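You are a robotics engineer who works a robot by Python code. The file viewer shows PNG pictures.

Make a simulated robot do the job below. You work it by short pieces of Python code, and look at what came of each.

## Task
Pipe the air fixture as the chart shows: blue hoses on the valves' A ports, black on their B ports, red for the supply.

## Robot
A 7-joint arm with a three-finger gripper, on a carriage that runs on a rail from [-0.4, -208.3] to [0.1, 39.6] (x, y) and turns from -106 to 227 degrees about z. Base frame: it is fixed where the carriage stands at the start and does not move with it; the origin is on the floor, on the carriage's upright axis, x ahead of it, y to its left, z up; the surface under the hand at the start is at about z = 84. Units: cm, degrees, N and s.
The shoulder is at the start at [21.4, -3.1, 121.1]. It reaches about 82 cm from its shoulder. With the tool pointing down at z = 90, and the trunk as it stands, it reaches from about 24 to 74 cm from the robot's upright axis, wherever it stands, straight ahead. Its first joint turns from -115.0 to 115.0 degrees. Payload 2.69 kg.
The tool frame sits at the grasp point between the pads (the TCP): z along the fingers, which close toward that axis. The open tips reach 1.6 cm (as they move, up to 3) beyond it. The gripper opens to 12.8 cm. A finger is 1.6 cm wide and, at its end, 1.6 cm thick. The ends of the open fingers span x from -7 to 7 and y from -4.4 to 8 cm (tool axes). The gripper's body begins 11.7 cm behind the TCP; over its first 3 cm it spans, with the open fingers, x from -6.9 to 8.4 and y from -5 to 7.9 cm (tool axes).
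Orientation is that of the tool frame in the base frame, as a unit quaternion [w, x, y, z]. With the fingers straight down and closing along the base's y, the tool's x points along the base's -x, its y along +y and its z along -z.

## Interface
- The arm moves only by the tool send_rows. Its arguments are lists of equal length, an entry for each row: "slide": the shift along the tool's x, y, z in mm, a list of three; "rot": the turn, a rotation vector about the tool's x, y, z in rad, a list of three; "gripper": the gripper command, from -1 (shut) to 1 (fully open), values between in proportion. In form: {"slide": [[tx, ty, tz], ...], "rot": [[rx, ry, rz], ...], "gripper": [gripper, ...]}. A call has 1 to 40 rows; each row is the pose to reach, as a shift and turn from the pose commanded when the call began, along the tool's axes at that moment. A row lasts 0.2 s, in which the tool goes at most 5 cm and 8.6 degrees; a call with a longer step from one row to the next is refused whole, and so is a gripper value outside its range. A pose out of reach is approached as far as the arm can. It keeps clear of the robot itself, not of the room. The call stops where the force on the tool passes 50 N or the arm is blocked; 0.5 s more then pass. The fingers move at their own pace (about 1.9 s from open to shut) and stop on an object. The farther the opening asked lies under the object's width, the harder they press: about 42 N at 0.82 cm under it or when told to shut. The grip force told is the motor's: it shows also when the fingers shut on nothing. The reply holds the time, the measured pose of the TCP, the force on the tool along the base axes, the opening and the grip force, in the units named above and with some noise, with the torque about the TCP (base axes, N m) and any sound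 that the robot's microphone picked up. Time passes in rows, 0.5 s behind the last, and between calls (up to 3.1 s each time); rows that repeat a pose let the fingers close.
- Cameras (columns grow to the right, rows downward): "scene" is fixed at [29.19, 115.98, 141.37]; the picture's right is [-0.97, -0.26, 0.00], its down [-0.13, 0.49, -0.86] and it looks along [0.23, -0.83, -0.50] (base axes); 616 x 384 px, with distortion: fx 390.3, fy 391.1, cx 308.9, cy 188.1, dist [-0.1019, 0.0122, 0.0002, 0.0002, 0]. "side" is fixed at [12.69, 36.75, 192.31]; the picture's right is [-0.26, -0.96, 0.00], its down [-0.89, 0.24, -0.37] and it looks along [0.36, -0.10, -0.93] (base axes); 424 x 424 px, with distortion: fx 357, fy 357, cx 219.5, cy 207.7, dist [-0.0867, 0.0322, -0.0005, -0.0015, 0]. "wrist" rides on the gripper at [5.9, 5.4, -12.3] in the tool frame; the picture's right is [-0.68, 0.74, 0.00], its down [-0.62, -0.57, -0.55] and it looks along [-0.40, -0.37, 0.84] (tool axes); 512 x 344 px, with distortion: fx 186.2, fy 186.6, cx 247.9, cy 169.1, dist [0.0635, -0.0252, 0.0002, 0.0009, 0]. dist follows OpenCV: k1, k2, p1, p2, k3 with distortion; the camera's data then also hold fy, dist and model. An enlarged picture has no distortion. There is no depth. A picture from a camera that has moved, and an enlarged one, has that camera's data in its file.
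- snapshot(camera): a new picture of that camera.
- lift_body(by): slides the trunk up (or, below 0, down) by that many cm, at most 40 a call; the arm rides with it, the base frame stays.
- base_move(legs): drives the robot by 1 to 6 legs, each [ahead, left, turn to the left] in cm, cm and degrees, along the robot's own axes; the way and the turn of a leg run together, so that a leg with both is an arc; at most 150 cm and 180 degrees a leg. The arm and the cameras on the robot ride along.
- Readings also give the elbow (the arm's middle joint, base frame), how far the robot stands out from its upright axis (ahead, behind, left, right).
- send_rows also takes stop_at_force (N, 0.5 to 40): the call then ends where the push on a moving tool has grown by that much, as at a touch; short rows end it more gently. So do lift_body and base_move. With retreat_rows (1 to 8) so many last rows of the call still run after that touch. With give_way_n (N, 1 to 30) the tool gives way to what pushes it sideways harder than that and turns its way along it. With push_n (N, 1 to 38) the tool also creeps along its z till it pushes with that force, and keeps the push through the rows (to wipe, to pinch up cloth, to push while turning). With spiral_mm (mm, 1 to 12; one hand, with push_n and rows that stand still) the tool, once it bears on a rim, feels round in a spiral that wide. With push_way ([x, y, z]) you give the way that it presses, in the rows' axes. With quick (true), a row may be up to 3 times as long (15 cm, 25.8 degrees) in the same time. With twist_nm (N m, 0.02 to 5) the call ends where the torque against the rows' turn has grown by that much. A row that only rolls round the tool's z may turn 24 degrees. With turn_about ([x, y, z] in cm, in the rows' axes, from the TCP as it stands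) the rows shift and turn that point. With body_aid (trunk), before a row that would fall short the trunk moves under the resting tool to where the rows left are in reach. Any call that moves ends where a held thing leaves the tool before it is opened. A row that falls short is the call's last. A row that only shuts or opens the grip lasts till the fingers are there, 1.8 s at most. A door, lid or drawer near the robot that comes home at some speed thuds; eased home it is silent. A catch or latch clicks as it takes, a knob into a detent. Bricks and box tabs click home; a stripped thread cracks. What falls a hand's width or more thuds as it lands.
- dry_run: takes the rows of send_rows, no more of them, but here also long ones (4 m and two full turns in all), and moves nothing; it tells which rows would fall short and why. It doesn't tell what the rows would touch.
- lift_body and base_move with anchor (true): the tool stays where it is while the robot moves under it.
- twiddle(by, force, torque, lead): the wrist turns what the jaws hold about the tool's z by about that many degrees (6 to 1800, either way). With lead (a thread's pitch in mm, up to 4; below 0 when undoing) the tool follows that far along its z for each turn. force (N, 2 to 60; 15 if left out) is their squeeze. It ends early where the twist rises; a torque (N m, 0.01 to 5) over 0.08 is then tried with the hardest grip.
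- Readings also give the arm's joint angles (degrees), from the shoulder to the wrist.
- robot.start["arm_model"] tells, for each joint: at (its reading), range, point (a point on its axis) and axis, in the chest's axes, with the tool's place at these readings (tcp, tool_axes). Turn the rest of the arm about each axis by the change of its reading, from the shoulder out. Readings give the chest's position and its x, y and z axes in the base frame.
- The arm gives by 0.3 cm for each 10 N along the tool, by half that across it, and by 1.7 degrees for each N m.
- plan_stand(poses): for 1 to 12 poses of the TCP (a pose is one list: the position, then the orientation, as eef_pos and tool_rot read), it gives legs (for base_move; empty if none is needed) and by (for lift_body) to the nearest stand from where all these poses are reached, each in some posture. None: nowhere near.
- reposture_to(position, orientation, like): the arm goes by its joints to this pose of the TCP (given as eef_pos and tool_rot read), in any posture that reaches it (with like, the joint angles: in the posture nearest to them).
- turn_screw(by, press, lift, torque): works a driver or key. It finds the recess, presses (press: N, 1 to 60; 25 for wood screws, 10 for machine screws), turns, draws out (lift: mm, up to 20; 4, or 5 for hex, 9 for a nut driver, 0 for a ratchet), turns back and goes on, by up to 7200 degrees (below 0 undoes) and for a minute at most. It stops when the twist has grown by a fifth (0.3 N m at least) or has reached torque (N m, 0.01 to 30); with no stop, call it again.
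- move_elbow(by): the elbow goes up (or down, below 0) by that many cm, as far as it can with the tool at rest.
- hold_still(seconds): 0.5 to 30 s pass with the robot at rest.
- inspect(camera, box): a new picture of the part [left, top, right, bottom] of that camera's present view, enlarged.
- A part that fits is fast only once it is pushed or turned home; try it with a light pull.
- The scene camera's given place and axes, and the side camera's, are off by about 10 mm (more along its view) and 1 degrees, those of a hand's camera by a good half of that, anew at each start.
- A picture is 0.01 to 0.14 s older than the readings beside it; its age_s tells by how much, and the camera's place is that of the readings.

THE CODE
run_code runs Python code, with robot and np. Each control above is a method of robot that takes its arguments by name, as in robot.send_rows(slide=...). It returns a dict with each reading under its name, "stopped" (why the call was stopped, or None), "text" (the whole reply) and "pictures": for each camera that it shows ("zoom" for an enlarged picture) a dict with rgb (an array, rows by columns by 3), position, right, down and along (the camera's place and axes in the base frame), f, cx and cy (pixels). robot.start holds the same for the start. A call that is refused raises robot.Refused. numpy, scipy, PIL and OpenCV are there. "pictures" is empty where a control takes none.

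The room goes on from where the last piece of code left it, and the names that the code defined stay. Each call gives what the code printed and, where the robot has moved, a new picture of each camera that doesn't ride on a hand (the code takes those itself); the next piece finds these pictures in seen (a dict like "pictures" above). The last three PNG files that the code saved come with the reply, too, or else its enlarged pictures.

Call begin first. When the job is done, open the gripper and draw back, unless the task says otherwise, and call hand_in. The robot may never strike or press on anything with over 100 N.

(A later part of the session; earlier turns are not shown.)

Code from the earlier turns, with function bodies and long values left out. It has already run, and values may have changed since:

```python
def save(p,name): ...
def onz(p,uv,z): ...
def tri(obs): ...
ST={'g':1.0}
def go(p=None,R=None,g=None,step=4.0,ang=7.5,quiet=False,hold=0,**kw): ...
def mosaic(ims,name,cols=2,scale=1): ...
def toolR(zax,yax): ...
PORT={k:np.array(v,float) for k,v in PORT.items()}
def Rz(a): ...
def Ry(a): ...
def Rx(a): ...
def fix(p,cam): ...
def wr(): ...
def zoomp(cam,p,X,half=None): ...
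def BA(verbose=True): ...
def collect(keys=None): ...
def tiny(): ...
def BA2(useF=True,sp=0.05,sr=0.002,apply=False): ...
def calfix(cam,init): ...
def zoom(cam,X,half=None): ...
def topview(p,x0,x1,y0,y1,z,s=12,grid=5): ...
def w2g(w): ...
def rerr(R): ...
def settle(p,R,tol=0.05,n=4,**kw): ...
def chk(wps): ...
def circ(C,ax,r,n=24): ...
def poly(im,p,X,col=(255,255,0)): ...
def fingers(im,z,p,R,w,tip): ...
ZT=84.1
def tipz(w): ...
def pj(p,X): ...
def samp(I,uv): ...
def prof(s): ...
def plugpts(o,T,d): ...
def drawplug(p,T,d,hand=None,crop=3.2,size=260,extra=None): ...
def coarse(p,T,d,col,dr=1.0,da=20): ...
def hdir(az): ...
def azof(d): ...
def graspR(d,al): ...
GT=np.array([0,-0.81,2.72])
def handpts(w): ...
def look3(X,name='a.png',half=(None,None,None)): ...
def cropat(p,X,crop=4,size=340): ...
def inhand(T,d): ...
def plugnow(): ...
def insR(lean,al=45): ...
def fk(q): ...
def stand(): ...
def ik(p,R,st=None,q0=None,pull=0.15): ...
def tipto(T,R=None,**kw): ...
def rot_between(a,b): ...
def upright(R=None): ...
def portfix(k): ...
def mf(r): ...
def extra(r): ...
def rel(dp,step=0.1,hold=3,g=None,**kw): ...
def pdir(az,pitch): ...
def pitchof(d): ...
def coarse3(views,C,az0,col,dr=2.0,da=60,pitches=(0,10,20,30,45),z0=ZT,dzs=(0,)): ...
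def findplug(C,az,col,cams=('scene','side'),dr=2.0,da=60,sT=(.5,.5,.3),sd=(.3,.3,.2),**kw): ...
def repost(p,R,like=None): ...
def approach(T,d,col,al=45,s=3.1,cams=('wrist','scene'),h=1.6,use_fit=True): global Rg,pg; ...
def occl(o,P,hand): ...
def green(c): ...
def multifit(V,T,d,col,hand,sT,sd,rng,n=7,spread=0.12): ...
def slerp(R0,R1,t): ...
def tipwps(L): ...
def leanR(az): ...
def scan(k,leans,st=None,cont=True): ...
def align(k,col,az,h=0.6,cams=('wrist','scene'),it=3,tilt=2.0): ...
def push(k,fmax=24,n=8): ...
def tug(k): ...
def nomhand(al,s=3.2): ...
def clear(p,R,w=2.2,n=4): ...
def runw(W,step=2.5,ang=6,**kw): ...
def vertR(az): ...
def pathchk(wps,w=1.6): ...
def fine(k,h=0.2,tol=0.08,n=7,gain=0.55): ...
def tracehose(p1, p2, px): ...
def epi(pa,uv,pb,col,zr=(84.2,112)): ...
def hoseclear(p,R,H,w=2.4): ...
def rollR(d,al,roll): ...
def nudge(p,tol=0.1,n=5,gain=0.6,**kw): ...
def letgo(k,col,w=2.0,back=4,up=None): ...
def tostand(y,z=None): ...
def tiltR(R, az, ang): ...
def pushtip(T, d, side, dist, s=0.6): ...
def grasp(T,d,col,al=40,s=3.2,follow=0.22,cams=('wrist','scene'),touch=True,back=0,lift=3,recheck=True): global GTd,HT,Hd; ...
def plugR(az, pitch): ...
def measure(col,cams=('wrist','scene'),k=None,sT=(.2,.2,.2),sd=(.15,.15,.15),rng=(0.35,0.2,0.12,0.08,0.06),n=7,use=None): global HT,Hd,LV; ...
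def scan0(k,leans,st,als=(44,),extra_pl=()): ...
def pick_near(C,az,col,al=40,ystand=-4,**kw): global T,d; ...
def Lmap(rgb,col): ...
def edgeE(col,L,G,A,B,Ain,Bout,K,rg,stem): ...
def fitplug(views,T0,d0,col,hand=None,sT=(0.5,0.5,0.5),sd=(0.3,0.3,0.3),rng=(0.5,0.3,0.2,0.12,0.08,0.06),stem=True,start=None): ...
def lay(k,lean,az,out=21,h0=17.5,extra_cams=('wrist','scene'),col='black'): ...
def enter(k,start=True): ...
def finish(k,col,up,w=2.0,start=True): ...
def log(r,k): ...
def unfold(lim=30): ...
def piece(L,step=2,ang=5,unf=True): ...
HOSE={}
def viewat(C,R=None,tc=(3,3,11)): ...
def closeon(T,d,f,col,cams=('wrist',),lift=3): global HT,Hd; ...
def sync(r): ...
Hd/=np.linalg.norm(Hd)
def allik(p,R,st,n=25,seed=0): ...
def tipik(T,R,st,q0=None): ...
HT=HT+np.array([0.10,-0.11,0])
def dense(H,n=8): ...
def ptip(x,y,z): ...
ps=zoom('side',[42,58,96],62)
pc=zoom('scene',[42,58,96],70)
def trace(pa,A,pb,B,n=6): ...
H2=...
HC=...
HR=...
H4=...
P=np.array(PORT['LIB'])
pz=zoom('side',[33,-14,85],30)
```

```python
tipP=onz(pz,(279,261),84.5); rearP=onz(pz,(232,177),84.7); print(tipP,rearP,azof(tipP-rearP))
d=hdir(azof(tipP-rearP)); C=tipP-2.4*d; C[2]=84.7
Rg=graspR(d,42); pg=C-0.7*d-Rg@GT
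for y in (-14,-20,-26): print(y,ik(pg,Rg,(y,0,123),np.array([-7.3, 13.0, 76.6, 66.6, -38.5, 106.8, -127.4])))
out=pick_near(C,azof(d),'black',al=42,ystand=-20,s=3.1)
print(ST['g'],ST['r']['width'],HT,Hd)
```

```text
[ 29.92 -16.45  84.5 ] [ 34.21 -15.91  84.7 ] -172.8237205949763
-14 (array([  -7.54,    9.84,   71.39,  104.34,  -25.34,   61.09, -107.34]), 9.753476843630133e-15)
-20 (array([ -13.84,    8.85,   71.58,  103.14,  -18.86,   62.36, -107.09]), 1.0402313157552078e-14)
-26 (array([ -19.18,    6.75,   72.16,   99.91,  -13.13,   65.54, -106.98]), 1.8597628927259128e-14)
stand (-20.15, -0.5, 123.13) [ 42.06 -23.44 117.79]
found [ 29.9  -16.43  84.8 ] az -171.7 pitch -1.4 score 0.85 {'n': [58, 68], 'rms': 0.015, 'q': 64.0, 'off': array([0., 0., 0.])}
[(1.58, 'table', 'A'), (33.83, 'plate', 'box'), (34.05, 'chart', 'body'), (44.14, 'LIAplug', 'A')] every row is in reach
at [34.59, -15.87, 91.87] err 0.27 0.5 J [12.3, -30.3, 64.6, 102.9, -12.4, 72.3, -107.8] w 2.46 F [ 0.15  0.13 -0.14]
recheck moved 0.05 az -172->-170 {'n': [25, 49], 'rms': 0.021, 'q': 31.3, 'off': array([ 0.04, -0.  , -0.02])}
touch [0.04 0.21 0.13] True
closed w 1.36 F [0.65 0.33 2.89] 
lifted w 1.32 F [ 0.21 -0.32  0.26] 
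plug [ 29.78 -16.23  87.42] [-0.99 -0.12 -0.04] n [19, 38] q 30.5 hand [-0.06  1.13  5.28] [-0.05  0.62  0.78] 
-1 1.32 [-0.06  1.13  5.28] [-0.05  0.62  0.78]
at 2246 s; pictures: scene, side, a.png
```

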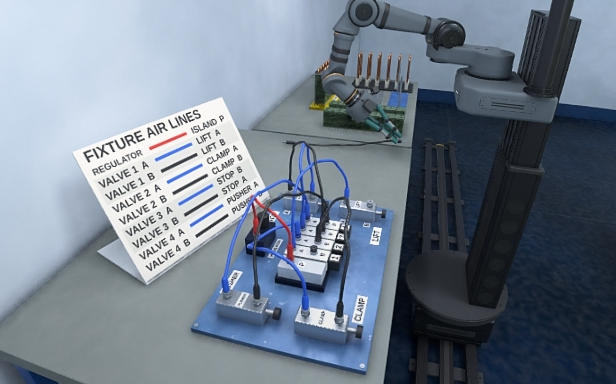

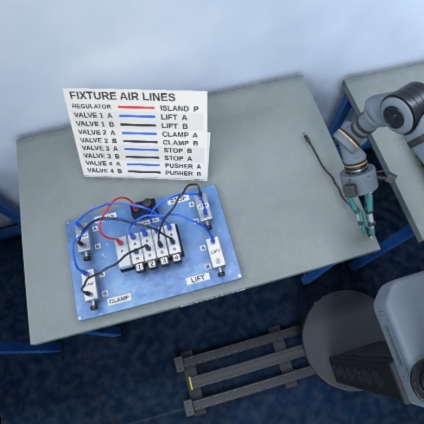

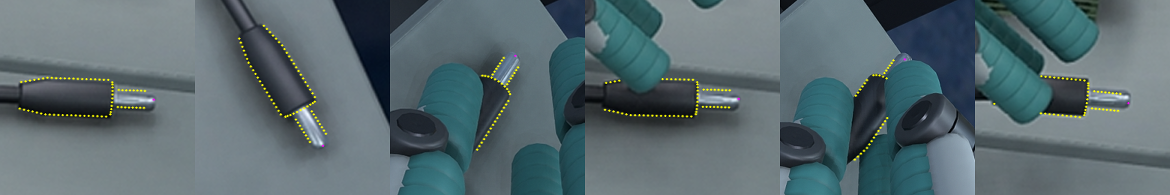

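```python
L=[([33,-12,97],plugR(184,15)),([44,-2,112],plugR(155,42)),([45,6,119],plugR(125,62))]
ok=piece(L)
print(ok, plugnow(), stand())
if ok:
    r=robot.base_move(legs=[[0,6,0]],anchor=True); sync(r)
    r=robot.lift_body(by=5,anchor=True); sync(r)
    tostand(0)
    print(plugnow())
```

```text
at tip [ 45.28   5.97 118.97] J [-20.6, -28.2, 14.1, 80.1, -45.3, 109.7, -22.6] w 1.32 F [-0.13 -0.42  0.05]
True (array([ 45.28,   5.97, 118.97]), array([-0.26,  0.39, -0.89])) (-20.07, -0.5, 123.13)
stand (0.12, -0.0, 128.05) [ 45.38  20.55 124.37]
(array([ 45.18,  20.59, 118.97]), array([-0.26,  0.38, -0.88]))
at 2263 s; pictures: scene, side
```

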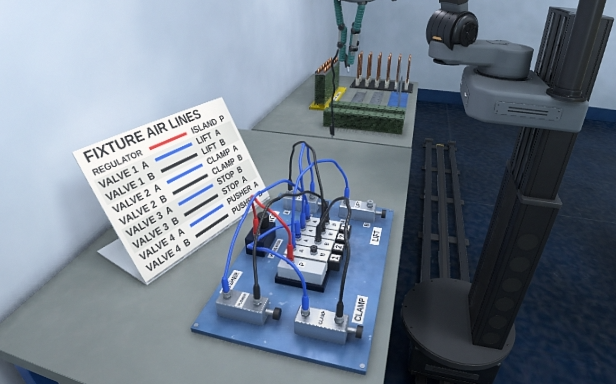

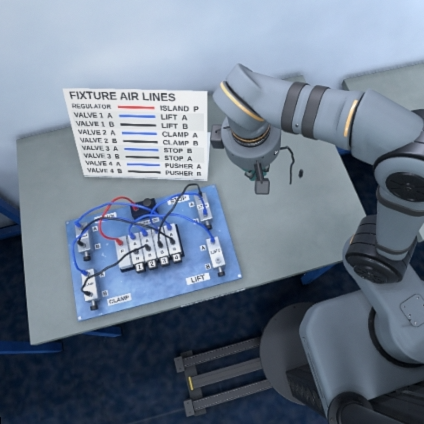

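```python
R=leanR(110)
ok=piece([([41,16,114],R)])
robot.hold_still(seconds=2)
p1=zoom('scene',[47,-2,93],45); p2=zoom('side',[47,-2,93],60)
pw=wr(); save(pw,'w1.png'); save(p1,'a.png'); save(p2,'b.png'); print(plugnow())
```

```text
at tip [ 40.88  16.18 114.1 ] J [-26.6, -36.1, 16.7, 117.2, -54.9, 90.7, 26.0] w 1.32 F [-0.13 -0.32 -0.25]
(array([ 40.88,  16.18, 114.1 ]), array([-0.,  0., -1.]))
at 2274 s; pictures: scene, side, w1.png, a.png, b.png
```

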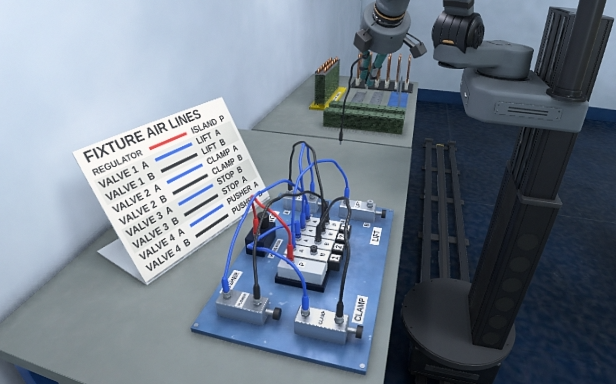

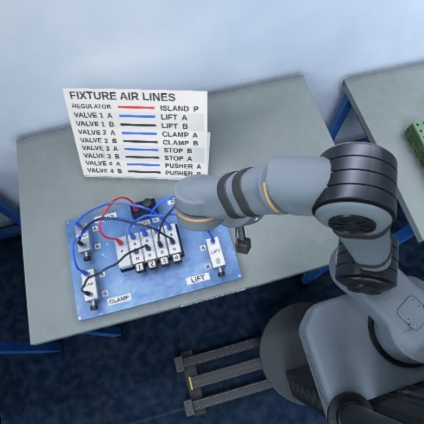

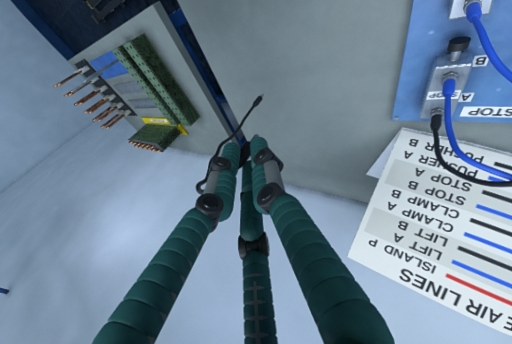

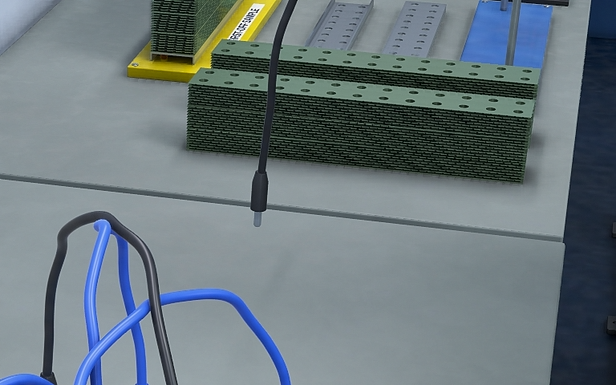

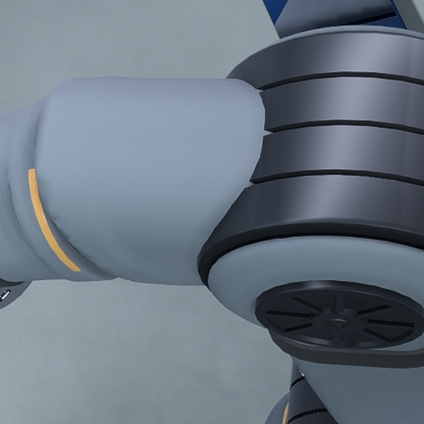

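```python
fe,_=tri([(p1,(257,226)),(pw,(263,94))]); T0,_=plugnow(); off=fe-T0; print(fe,off,azof(off))
P=np.array(PORT['LIB']); u=hdir(-76)
land=P+38*u; land[2]=ZT; land=land-off; print(land)
v=P-land; v[2]=0; Lh=np.linalg.norm(v); v/=Lh; print(Lh)
pts=[land+[0,0,2],land+[0,0,-0.4],land+3*v+[0,0,-2.2],land+7*v+[0,0,-6],land+12*v+[0,0,-9.5],P+[0,0,4]]
print(np.round(pts,1))
if Lh>13 and land[2]-9.5>P[2]+3:
    ok=piece([(x_,R) for x_ in pts],step=1.0)
p1=zoom('scene',[44,5,86],55); save(p1,'a.png'); pw=wr(); save(pw,'w1.png')
```

```text
[49.97  1.03 91.11] [  9.09 -15.15 -22.98] -59.04445083898894
[ 36.19   9.9  107.08]
21.723094255884433
[[ 36.2   9.9 109.1]
 [ 36.2   9.9 106.7]
 [ 36.2  12.9 104.9]
 [ 36.2  16.9 101.1]
 [ 36.1  21.9  97.6]
 [ 36.1  31.6  94.4]]
at tip [36.26 31.51 94.25] J [-39.5, -34.6, 60.4, 88.9, -45.3, 77.2, 45.0] w 1.32 F [-0.02 -0.2  -0.05]
at 2293 s; pictures: scene, side, a.png, w1.png
```

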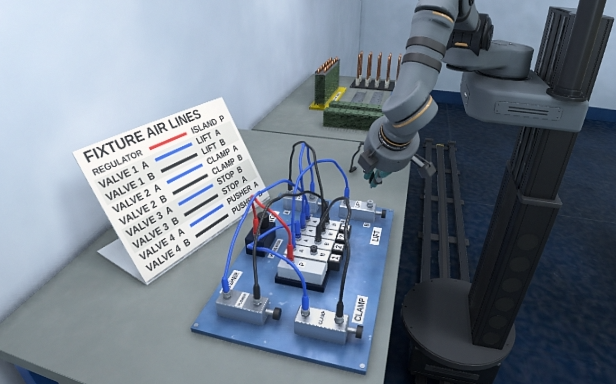

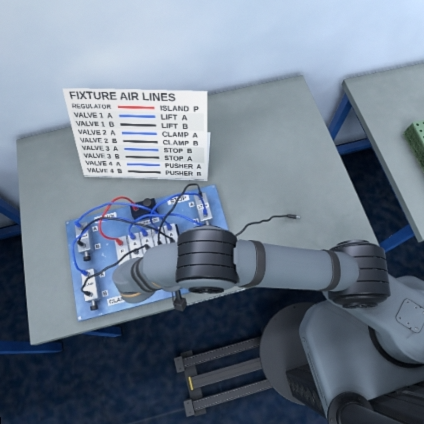

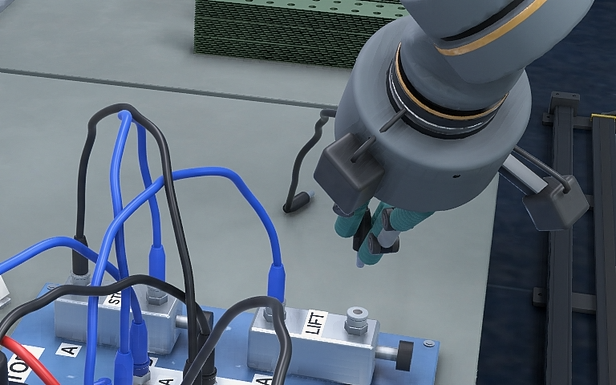

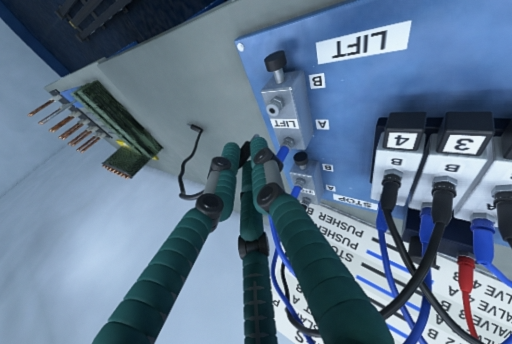

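```python
a=measure('black',cams=('wrist','scene'),k='LIB',sT=(0.3,0.3,0.3))
a2=align('LIB','black',110,cams=('wrist','scene'),it=3)
mosaic(a+a2,'ov.png',cols=2,scale=1.6)
```

```text
plug [0.12 0.18 3.92] [-0.06  0.08 -0.99] n [19, 21] q 23.7 hand [-0.12  1.32  5.04] [-0.02  0.7   0.72]  portseen [ 0.01  0.02 -0.01] s=0.75
plug [0.05 0.06 0.63] [-0.01  0.01 -1.  ] n [21, 3] q 13.0 hand [0.05 1.41 5.04] [-0.01  0.71  0.71]  portseen [-0.1   0.07 -0.2 ] s=0.75
lean 110 alpha 45 [(0.77, 'LIB', 'Ctip'), (1.53, 'LI', 'Ctip'), (1.91, 'LIr', 'Ctip'), (3.32, 'LIAplug', 'Atip')] F [-0.14 -0.17 -0.34]
at 2303 s; pictures: scene, side, ov.png
```

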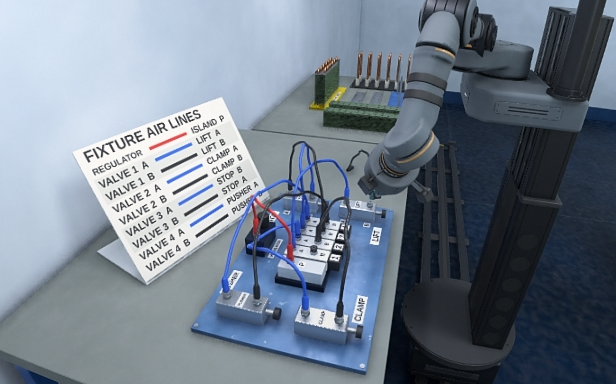

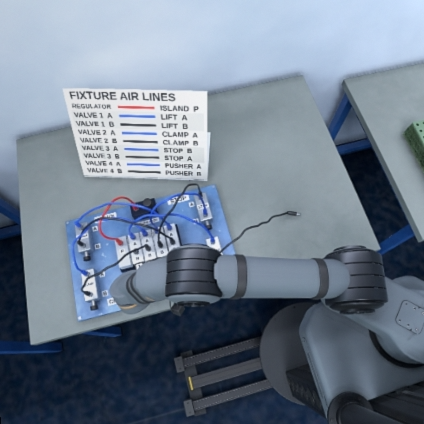

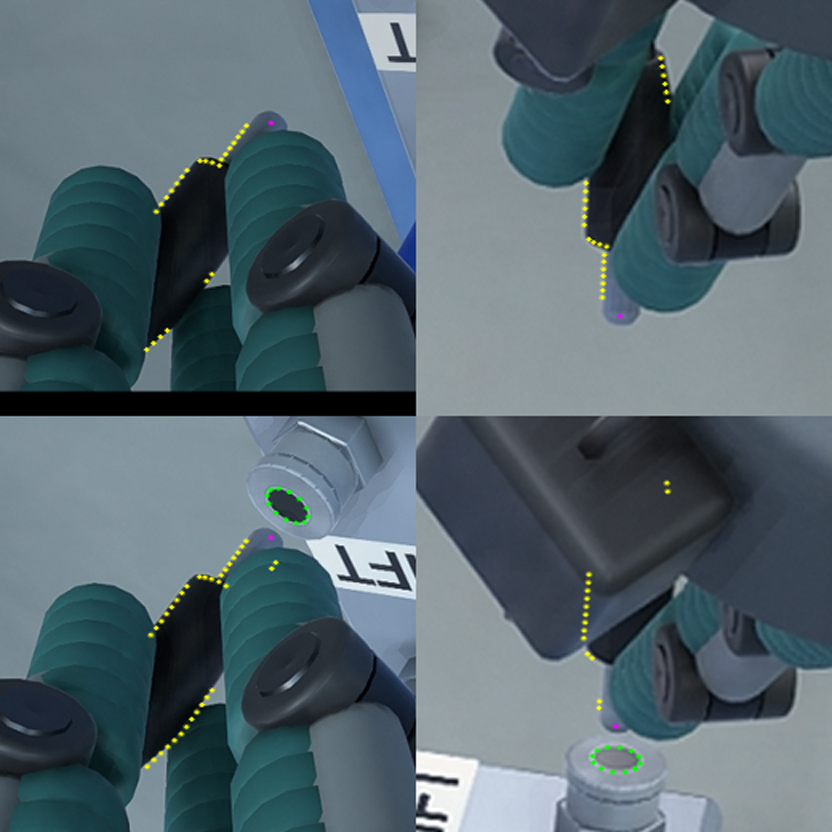

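```python
ok=finish('LIB','black',[-2,2,14],w=2.3)
print(ok, ST['p'])
p2=zoom('side',[44,10,86],55); save(p2,'b.png')
```

```text
fine 3 [-0.02  0.01  0.13] [-0.28  0.33  0.1 ]
tip [-0.1   0.04  0.02] F [-0.  -0.2 -0. ] w 1.32 
tip [-0.01  0.05 -0.07] F [0.1 0.9 5.4] w 1.32 stopped in row 5: the force on the tool 
tip [ 0.02  0.04 -0.33] F [ 0.  -1.1  4. ] w 1.32 
tip [-0.11 -0.06 -0.34] F [-2.4 -1.4  1.7] w 1.32 
tip [-0.07 -0.08 -0.69] F [-1.6 -2.4  3.7] w 1.32 
tip [-0.08  0.02 -0.89] F [-2.7 -0.5  7.2] w 1.32 
tip [-0.08  0.03 -1.01] F [-1.  -0.  12.6] w 1.32 
tip [-0.07 -0.09 -1.27] F [-0.5 -0.2 11.8] w 1.32 
tip [-0.16 -0.02 -1.46] F [-0.3  0.  17. ] w 1.32 heard: snap
tip [-0.15  0.04 -1.54] F [-2.9 -2.5 -8.9] w 1.28 
holds
open F [ 0.19 -0.24  0.08] back F [-0.31 -0.13 -0.12] 
up F [ 0.17 -0.43  0.15] 
True [ 32.37  38.85 111.51]
at 2340 s; pictures: scene, side, b.png
```

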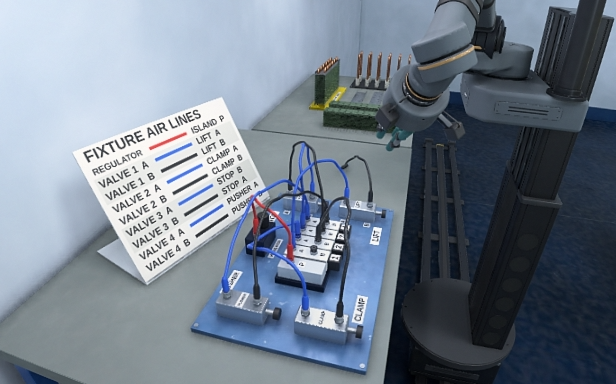

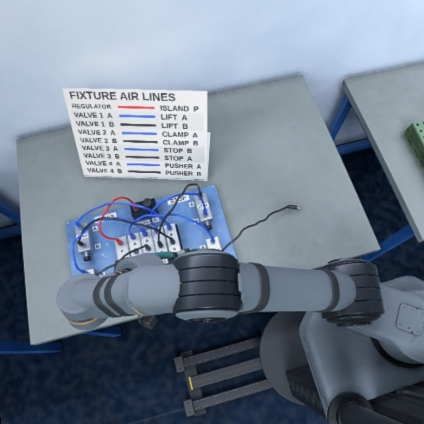

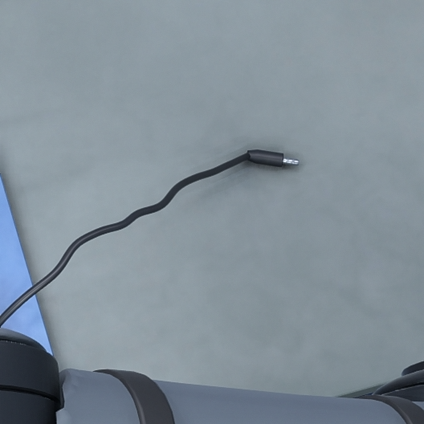

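```python
tipP=onz(p2,(299,163),84.6); rearP=onz(p2,(249,155),84.7); print(tipP,rearP,azof(tipP-rearP))
d=hdir(azof(tipP-rearP)); C=tipP-2.4*d; C[2]=84.7
Rg=graspR(d,47); pg=C-0.6*d-Rg@GT
for y in (-8,-14,-20,-26): print(y,ik(pg,Rg,(y,0,125),np.array([-54,-7,72,92,-43,70,-119.])))
W=[(np.array([34,36,118.]),ST['R']),(np.array([42,26,119.]),vertR(170))]
if pathchk(W,2.3):
    runw(W,step=3.5,ang=7)
    tostand(-16)
    W=[(np.array([46,10,114.]),slerp(vertR(190),Rg,0.5)),(pg+[0,0,17],Rg)]
    if pathchk(W,2.3):
        runw(W,step=3.5,ang=7)
        go(ST['p'],ST['R'],g=w2g(2.35),hold=3,quiet=True)
        T2,d2,pics=findplug(C,azof(d),'black',cams=('wrist','scene'),dr=1.2,da=16,pitches=(0,),sT=(.5,.5,.05),sd=(.3,.3,.1))
        mosaic(pics,'ov.png',cols=2,scale=2)
```

```text
[46.58  0.84 84.6 ] [48.36  4.72 84.7 ] -114.6395682298
-8 (array([ -27.82,   -4.15,   79.8 ,   72.1 ,  -46.76,   80.26, -129.11]), 3.1113536856812683e-14)
-14 (array([ -32.13,   -4.69,   85.67,   55.45,  -47.74,   94.34, -136.15]), 9.111099395178027e-14)
-20 (array([ -39.9 ,   -0.02,  102.02,   15.61,  -62.42,  126.82, -157.88]), 0.18352023574749665)
-26 (array([ -30.92,  -17.04,  101.59,   12.41,  -58.78,  128.56, -152.93]), 2.8472277868265112)
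[(9.0, 'table', 'Ctip'), (16.69, 'LIBplug', 'Ctip'), (18.58, 'LIAplug', 'Ctip')] every row is in reach
at [41.89, 25.96, 119.15] err 0.19 0.5 J [-12.1, -35.7, 10.6, 109.1, -19.9, 71.0, -51.5] w 2.26 F [ 0.18 -0.06  0.07]
stand (-15.79, -0.2, 128.23) [ 42.29   9.8  119.14]
[(9.0, 'table', 'Ctip'), (21.02, 'chart', 'body'), (21.55, 'STBplug', 'body'), (25.18, 'LIAplug', 'A')] every row is in reach
at [48.57, 4.61, 104.48] err 0.33 0.3 J [-23.5, -18.2, 65.7, 63.0, -52.5, 112.0, -144.9] w 2.26 F [ 0.14 -0.13  0.19]
found [46.65  0.9  84.73] az -114.9 pitch -0.7 score 0.66 {'n': [67, 46], 'rms': 0.019, 'q': 50.8, 'off': array([0., 0., 0.])}
at 2353 s; pictures: scene, side, ov.png
```

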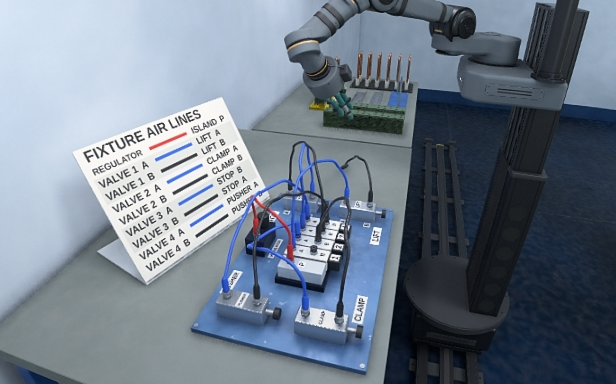

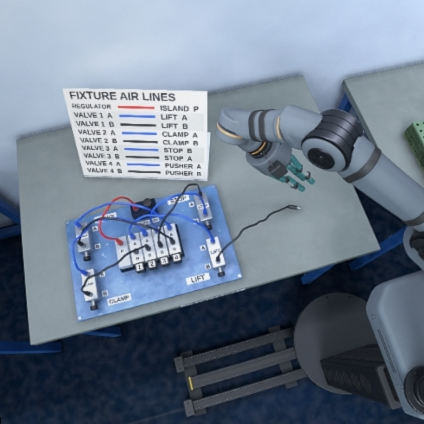

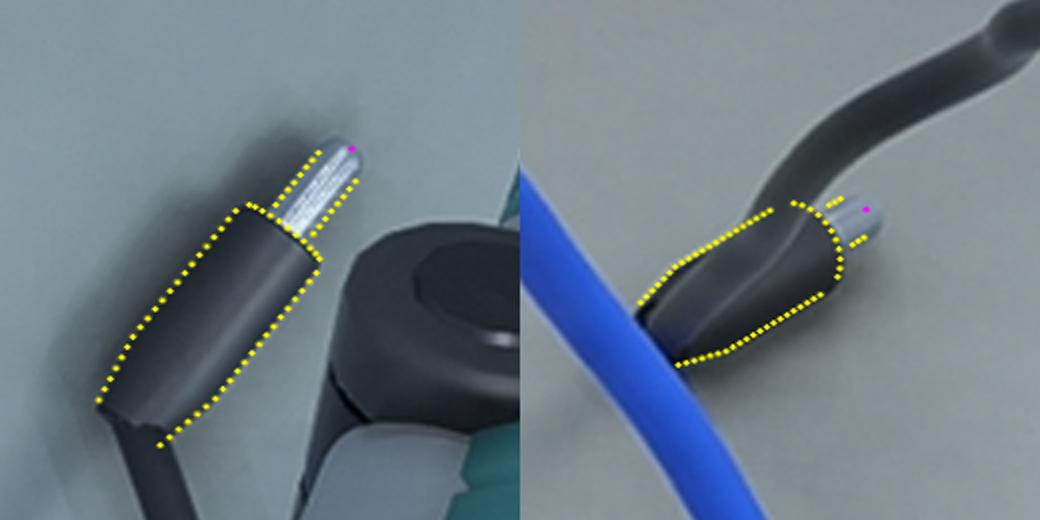

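```python
r=robot.base_move(legs=[[0,8,0]],anchor=True); sync(r)
r=robot.lift_body(by=-3,anchor=True); sync(r)
Rg=graspR(d2,47); pg=T2-3.05*d2-Rg@GT
if pathchk([(pg+[0,0,6],Rg),(pg,Rg)],2.35):
    go(pg+[0,0,5],Rg,step=1.5,quiet=True)
    pics=grasp(T2,d2,'black',al=47,s=3.05,cams=('wrist',))
    print(ST['g'],ST['r']['width'],HT,Hd)
    mosaic(pics,'ov.png',cols=2,scale=2)
```

```text
[(1.89, 'table', 'A'), (10.23, 'STAplug', 'body'), (10.59, 'STBplug', 'body'), (19.3, 'chart', 'body')] every row is in reach
recheck moved 0.06 az -115->-114 {'n': [38], 'rms': 0.018, 'q': 19.8, 'off': array([-0.,  0.,  0.])}
touch [ 0.04 -0.02  0.16] True
closed w 1.47 F [-0.22 -0.03  2.11] 
lifted w 1.4 F [ 0.1  -0.13  0.27] 
plug [46.17  1.13 87.73] [-0.51 -0.86  0.02] n [10] q 5.8 hand [-0.31  1.4   4.7 ] [-0.11  0.74  0.67] 
-1 1.4 [-0.31  1.4   4.7 ] [-0.11  0.74  0.67]
at 2368 s; pictures: scene, side, ov.png
```

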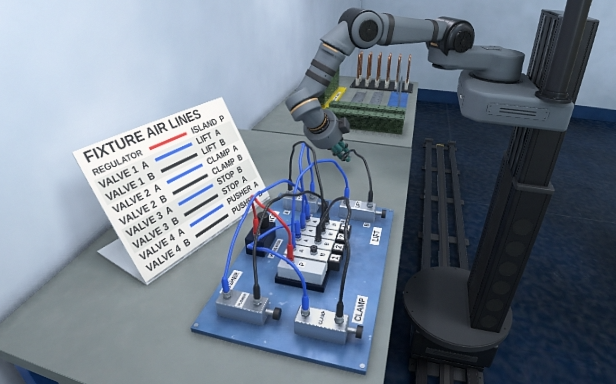

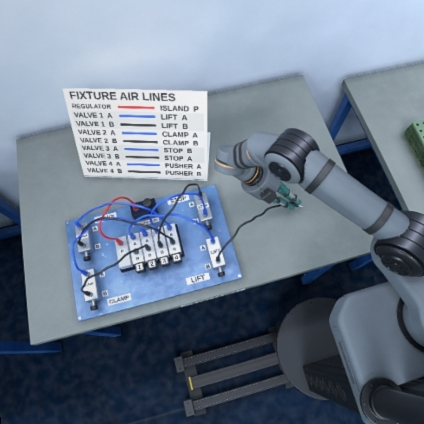

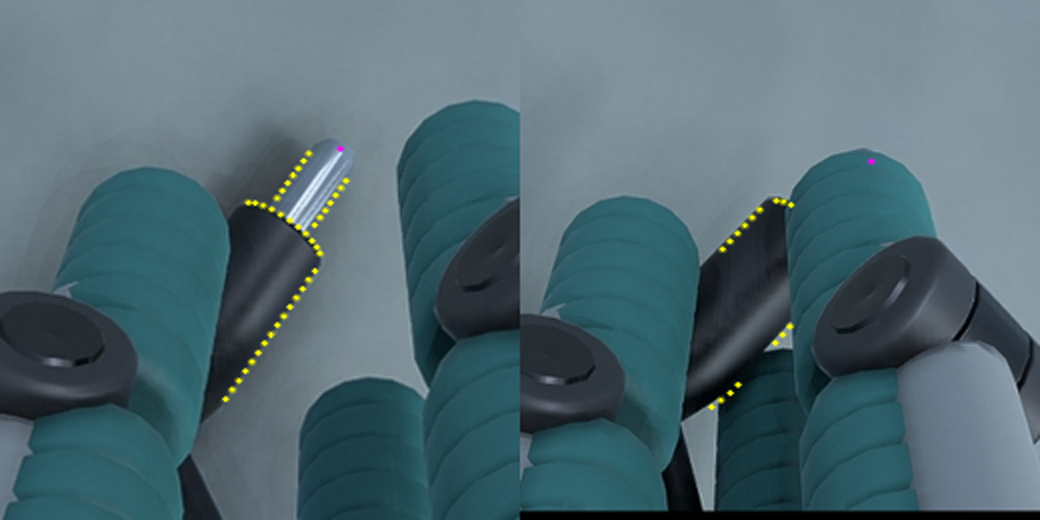

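```python
a=measure('black',cams=('wrist','side','scene'),sT=(0.3,0.3,0.3))
a=measure('black',cams=('wrist','side','scene'))
mosaic(a,'ov.png',cols=3,scale=1.6)
```

```text
plug [46.18  1.16 87.93] [-0.51 -0.85  0.12] n [11, 23, 6] q 19.9 hand [-0.31  1.52  4.53] [-0.11  0.8   0.59] 
plug [46.23  1.12 87.95] [-0.5  -0.86  0.14] n [12, 23, 5] q 19.5 hand [-0.25  1.55  4.53] [-0.1   0.81  0.58]
at 2374 s; pictures: ov.png
```

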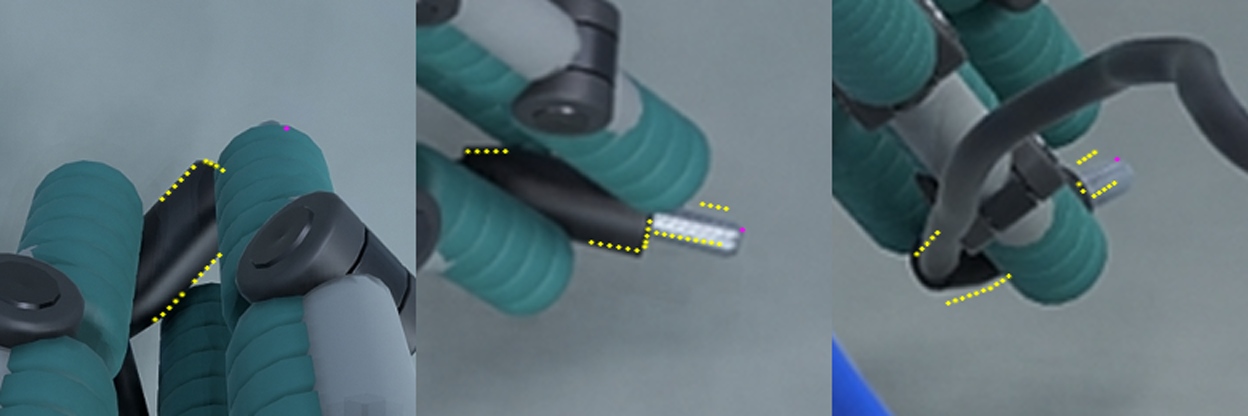

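```python
Rn=graspR(hdir(-88),47)
Tn=np.array([48.0,2.0,84.75])
pn=Tn-Rn@np.array([-0.28,1.45,4.62])
go(pn+[0,0,1.2],Rn,step=0.8,ang=4,hold=2,quiet=True)
r=rel([0,0,-1.5],step=0.12,hold=0,stop_at_force=3); print(ST['p']-pn, r['stopped'])
r=rel([0,0,0.1],g=w2g(2.35),hold=4)
r=rel([0,0,5],step=0.8,hold=2)
viewat(Tn-2.4*hdir(-92),Rn,tc=(1.5,3,12))
T2,d2,pics=findplug(Tn-2.4*hdir(-92),-95,'black',cams=('wrist','side'),dr=1.6,da=24,pitches=(0,),sT=(.5,.5,.05),sd=(.3,.3,.1))
mosaic(pics,'ov.png',cols=2,scale=2)
```

```text
[ 0.14 -0.14  0.04] stopped in row 13: the force on the tool changed by as much as was asked; the commanded pose now lies on the row's line, as far along as the tool got
found [50.43  3.69 84.7 ] az -63.7 pitch -0.1 score 0.33 {'n': [19, 1], 'rms': 0.016, 'q': 10.9, 'off': array([0., 0., 0.])}
at 2388 s; pictures: scene, side, ov.png
```

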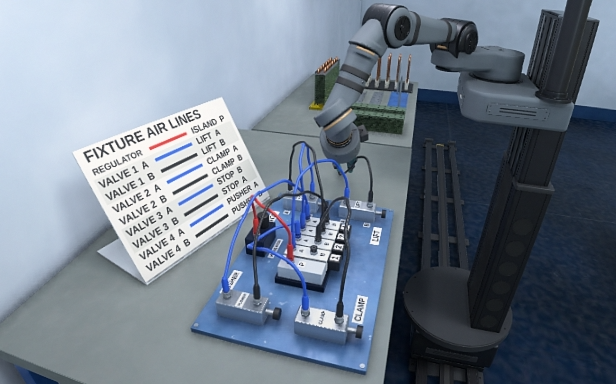

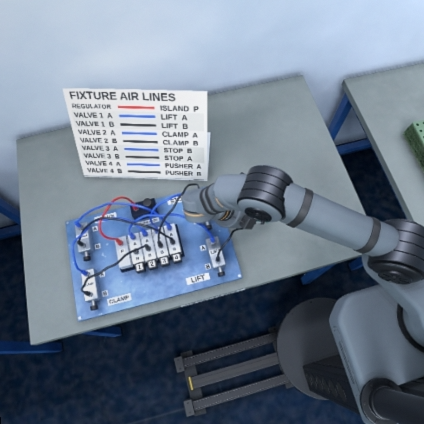

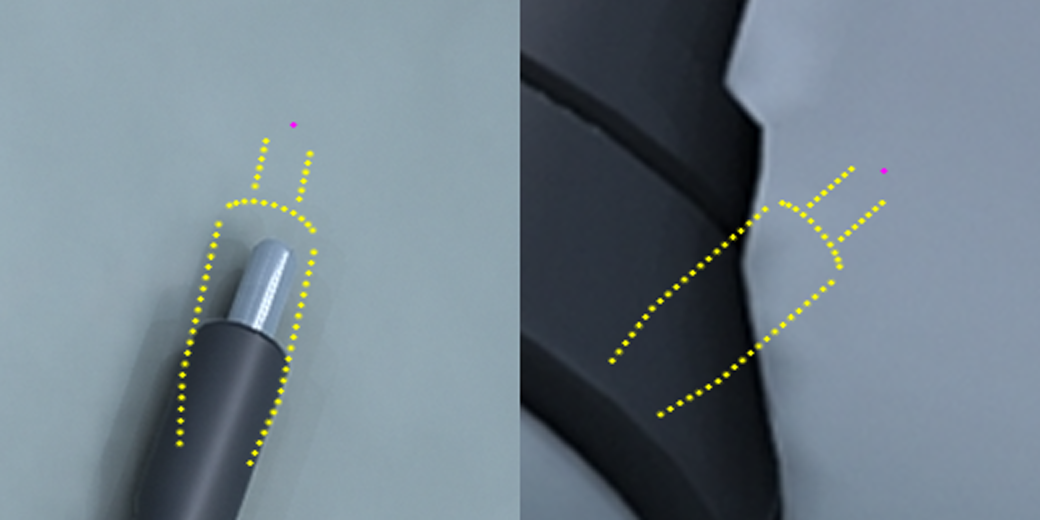

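```python
rel([0,-2,7],step=1.5,hold=3)
Cg=T2-4.2*d2
T2,d2,pics=findplug(Cg,-70,'black',cams=('wrist',),dr=2.0,da=32,pitches=(0,),sT=(.5,.5,.03),sd=(.3,.3,.02))
pw=wr(); save(pw,'w1.png')
mosaic(pics,'ov.png',cols=1,scale=2)
```

```text
found [52.13  7.42 84.7 ] az -47.0 pitch -0.0 score 0.45 {'n': [19], 'rms': 0.014, 'q': 13.5, 'off': array([0., 0., 0.])}
at 2390 s; pictures: scene, side, w1.png, ov.png
```

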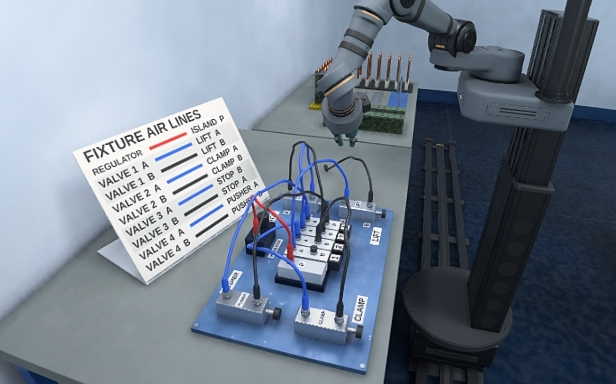

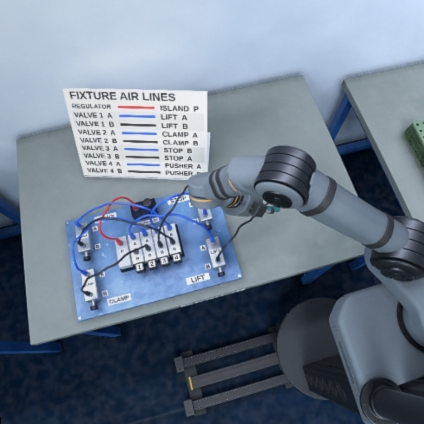

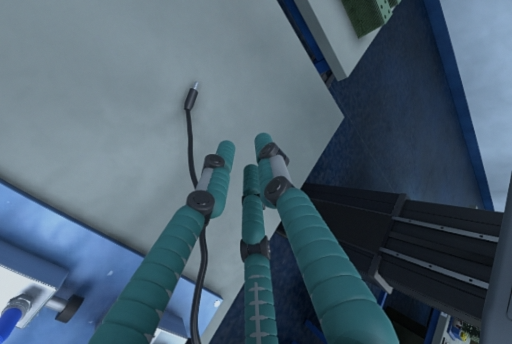

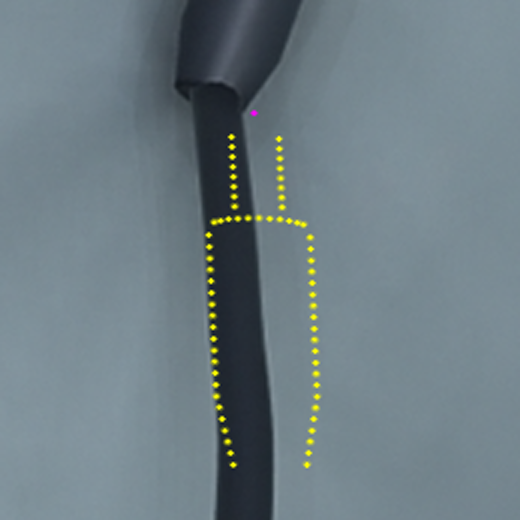

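```python
tipP=onz(pw,(196,82),84.6); rearP=onz(pw,(188,110),84.7); print(tipP,rearP,azof(tipP-rearP))
d=hdir(azof(tipP-rearP)); C=tipP-2.4*d; C[2]=84.7
T2,d2,pics=findplug(C,azof(d),'black',cams=('wrist','scene'),dr=1.0,da=16,pitches=(0,),sT=(.5,.5,.05),sd=(.3,.3,.1))
mosaic(pics,'ov.png',cols=2,scale=2)
Rg=graspR(d2,47); pg=T2-3.2*d2-Rg@GT
for y in (-8,-2,4): print(y,ik(pg,Rg,(y,0,125),np.array(ST['r']['joint angles'])))
print(stand(),ST['r']['joint angles'])
```

```text
[54.28  3.7  84.6 ] [52.5  7.6 84.7] -65.46976056172757
found [54.16  3.62 84.81] az -69.3 pitch -2.1 score 0.77 {'n': [66, 43], 'rms': 0.02, 'q': 57.2, 'off': array([0., 0., 0.])}
-8 (array([ -31.98,  -12.91,   75.08,   92.77,  -72.23,   59.62, -120.3 ]), 2.6057187827187305e-14)
-2 (array([ -23.33,  -18.15,   73.11,  103.17,  -80.27,   54.24, -109.17]), 3.3225027846244036e-14)
4 (array([-12.18, -26.14,  72.26, 110.48, -88.68,  51.64, -99.86]), 2.498253630850052e-14)
(-7.88, -0.2, 125.26) [-22.5, -31.3, 59.0, 88.8, -50.8, 83.4, -134.8]
at 2390 s; pictures: ov.png
```

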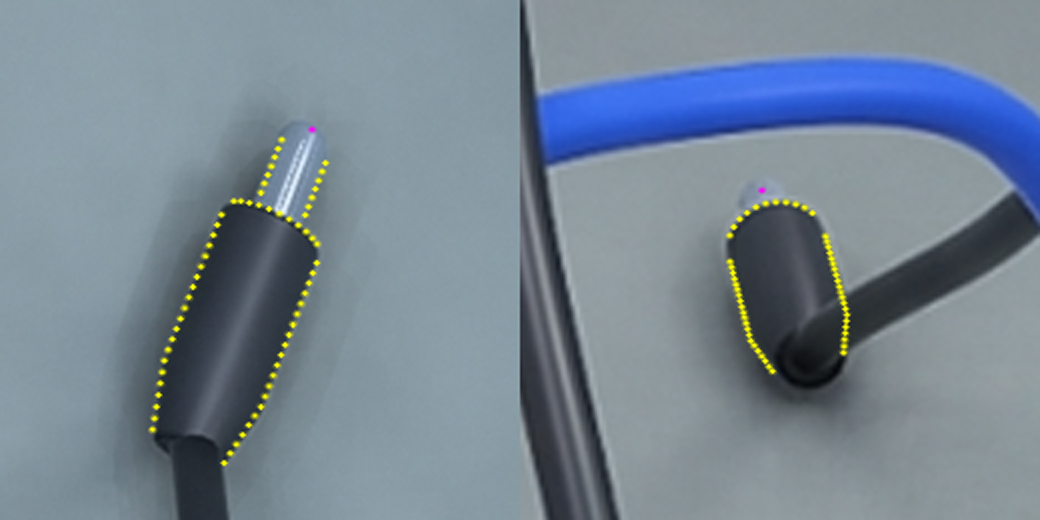

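```python
T2[2]=84.72; d2=hdir(azof(d2)); Rg=graspR(d2,46); pg=T2-3.2*d2-Rg@GT
if pathchk([(pg+[0,0,13],Rg),(pg+[0,0,6],Rg),(pg,Rg)],2.35):
    go(pg+[0,0,13],Rg,step=2,quiet=True)
    go(pg+[0,0,5],Rg,step=1.2,quiet=True)
    pics=grasp(T2,d2,'black',al=46,s=3.2,cams=('wrist',))
    print(ST['g'],ST['r']['width'],HT,Hd)
    mosaic(pics,'ov.png',cols=2,scale=2)
```

```text
[(1.89, 'table', 'A'), (7.96, 'STBplug', 'body'), (8.44, 'LIAplug', 'body'), (17.39, 'STAplug', 'body')] every row is in reach
recheck moved 0.18 az -69->-68 {'n': [49], 'rms': 0.019, 'q': 22.7, 'off': array([ 0.01, -0.01,  0.  ])}
touch [0.1  0.21 0.02] True
closed w 1.45 F [0.35 0.08 0.86] 
lifted w 1.4 F [ 0.18 -0.09 -0.05] 
plug [54.54  3.39 87.67] [ 0.38 -0.93  0.01] n [23] q 12.0 hand [0.13 1.58 4.92] [0.01 0.73 0.69] 
-1 1.4 [0.13 1.58 4.92] [0.01 0.73 0.69]
at 2405 s; pictures: scene, side, ov.png
```

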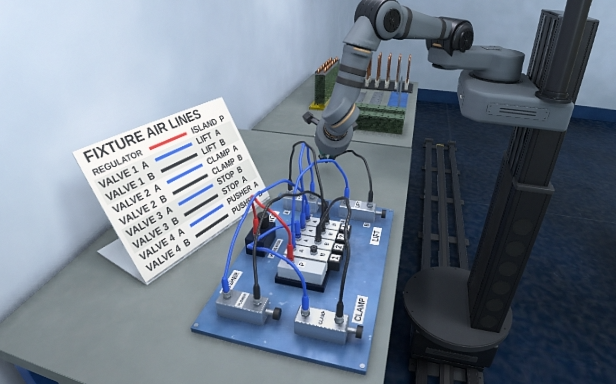

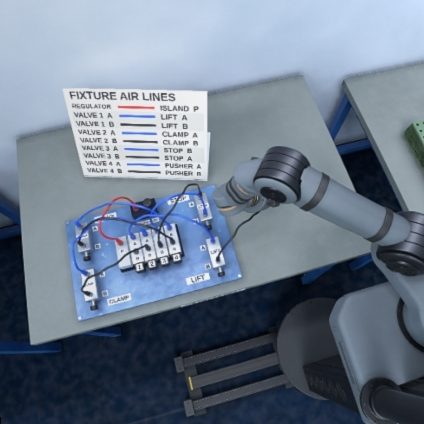

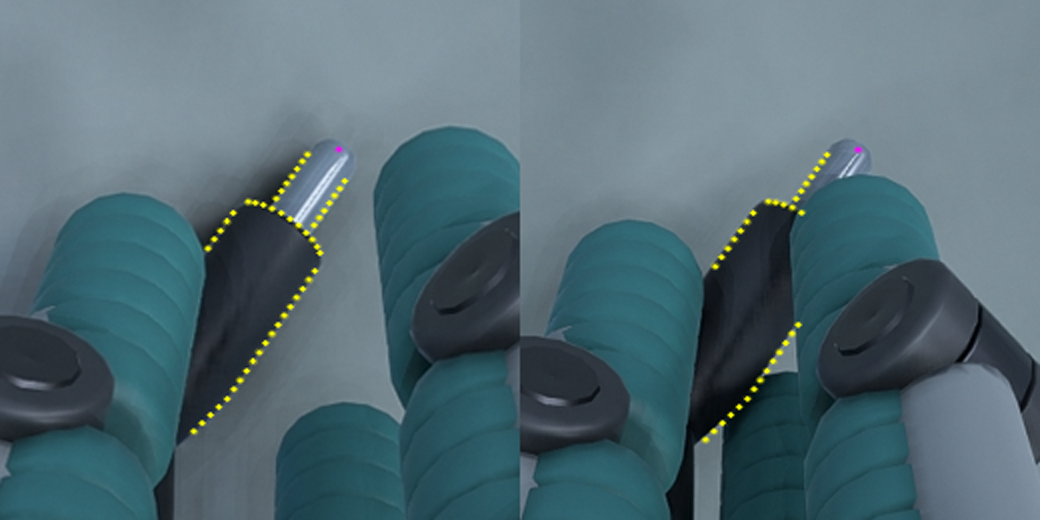

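```python
L=[([50,6,98],plugR(-74,3)),([42,11,109],plugR(-105,8)),([35,20,115],plugR(-145,18))]
ok=piece(L)
print(ok,plugnow())
if ok:
    r=robot.base_move(legs=[[0,10,0]],anchor=True); sync(r); print(r['stopped'],r['joint angles'],stand())
```

```text
at tip [ 35.34  19.96 115.08] J [-28.2, -18.4, 30.0, 78.5, -34.9, 118.3, -118.9] w 1.39 F [-0.09 -0.4   0.04]
True (array([ 35.34,  19.96, 115.08]), array([-0.77, -0.55, -0.31]))
None [-19.1, -20.0, 18.0, 98.4, -32.5, 107.5, -120.8] (2.4, -0.2, 125.27)
at 2418 s; pictures: scene, side
```

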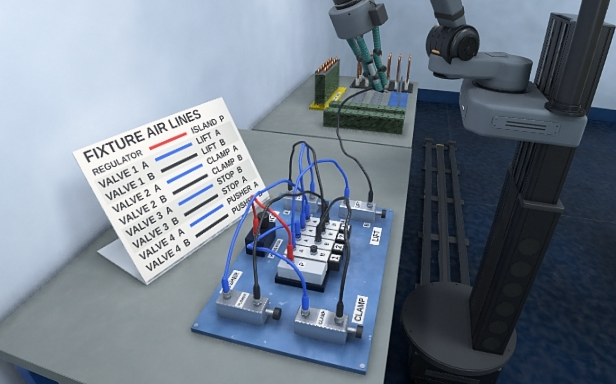

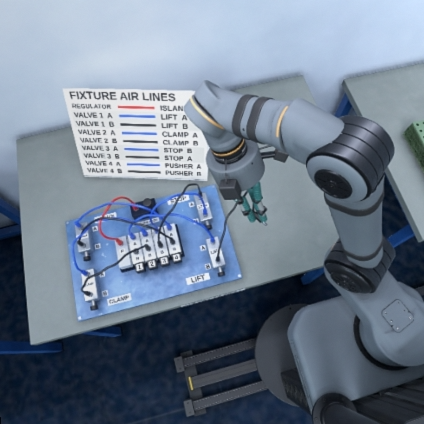

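```python
L=[([29,32,116],plugR(185,35)),([30,45,111],plugR(180,60))]
ok=piece(L)
print(ok,plugnow())
p1=zoom('scene',[38,42,103],75); save(p1,'a.png')
pw=wr(); save(pw,'w1.png')
```

```text
at tip [ 29.92  44.93 111.18] J [-57.1, -19.3, 10.3, 112.4, -36.9, 63.4, -19.6] w 1.39 F [-0.35  0.12  0.22]
True (array([ 29.92,  44.93, 111.18]), array([-0.5 ,  0.  , -0.87]))
at 2427 s; pictures: scene, side, a.png, w1.png
```

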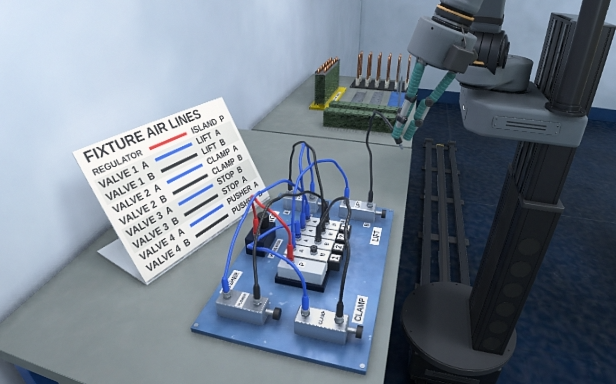

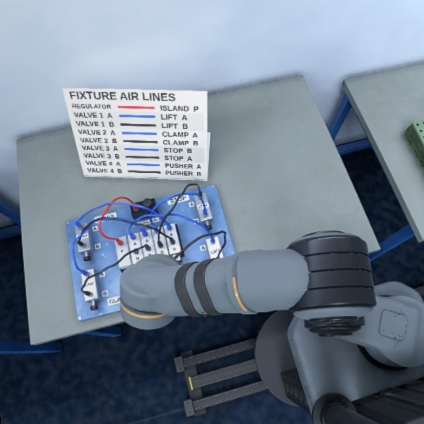

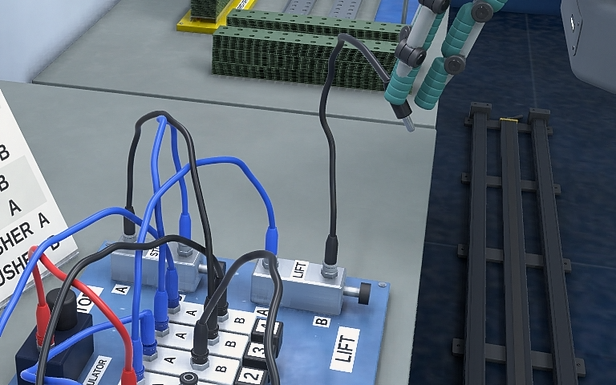

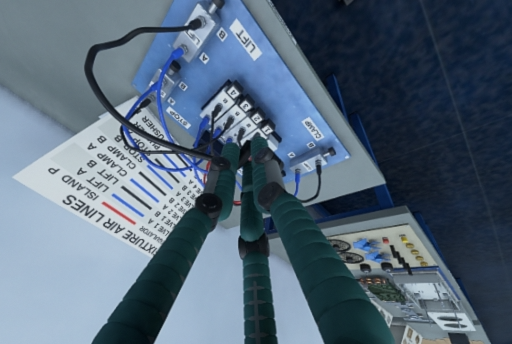

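```python
r=robot.base_move(legs=[[0,5,0]],anchor=True); sync(r); print(r['stopped'],r['joint angles'],stand())
R1=leanR(184); P=np.array(PORT['1B'])
scan('1B',[175,184,190],st=stand())
L=[([33,50,102],plugR(184,82)),([36.5,53.8,94],R1)]
ok=piece(L,step=1.5)
print(ok,plugnow())
p1=zoom('scene',[40,50,97],55); save(p1,'a.png')
pw=wr(); save(pw,'w1.png')
```

```text
None [-54.4, -20.9, 1.8, 123.4, -36.5, 60.2, -18.7] (7.22, -0.8, 125.11)
175 [-52. -30.  63. 100. -93.  56.  53.] 0.0 [(1.07, '2Bplug', 'Btip'), (1.79, '2B', 'Btip'), (3.21, 'Pplug', 'Atip')]
184 [ -41.  -43.   62.  105. -102.   53.   59.] 0.0 [(1.05, '2Bplug', 'Btip'), (1.75, '2B', 'Btip'), (3.42, 'Pplug', 'Atip')]
190 [ -34.  -52.   61.  108. -108.   52.   62.] 0.0 [(1.0, '2Bplug', 'Btip'), (1.74, '2B', 'Btip'), (3.38, '1Aplug', 'Btip')]
at tip [36.92 53.77 94.24] J [-59.8, -31.2, 51.5, 119.7, -99.7, 55.1, 63.9] w 1.39 F [ 0.08 -0.04 -0.36]
True (array([36.92, 53.77, 94.24]), array([ 0.01, -0.  , -1.  ]))
at 2439 s; pictures: scene, side, a.png, w1.png
```

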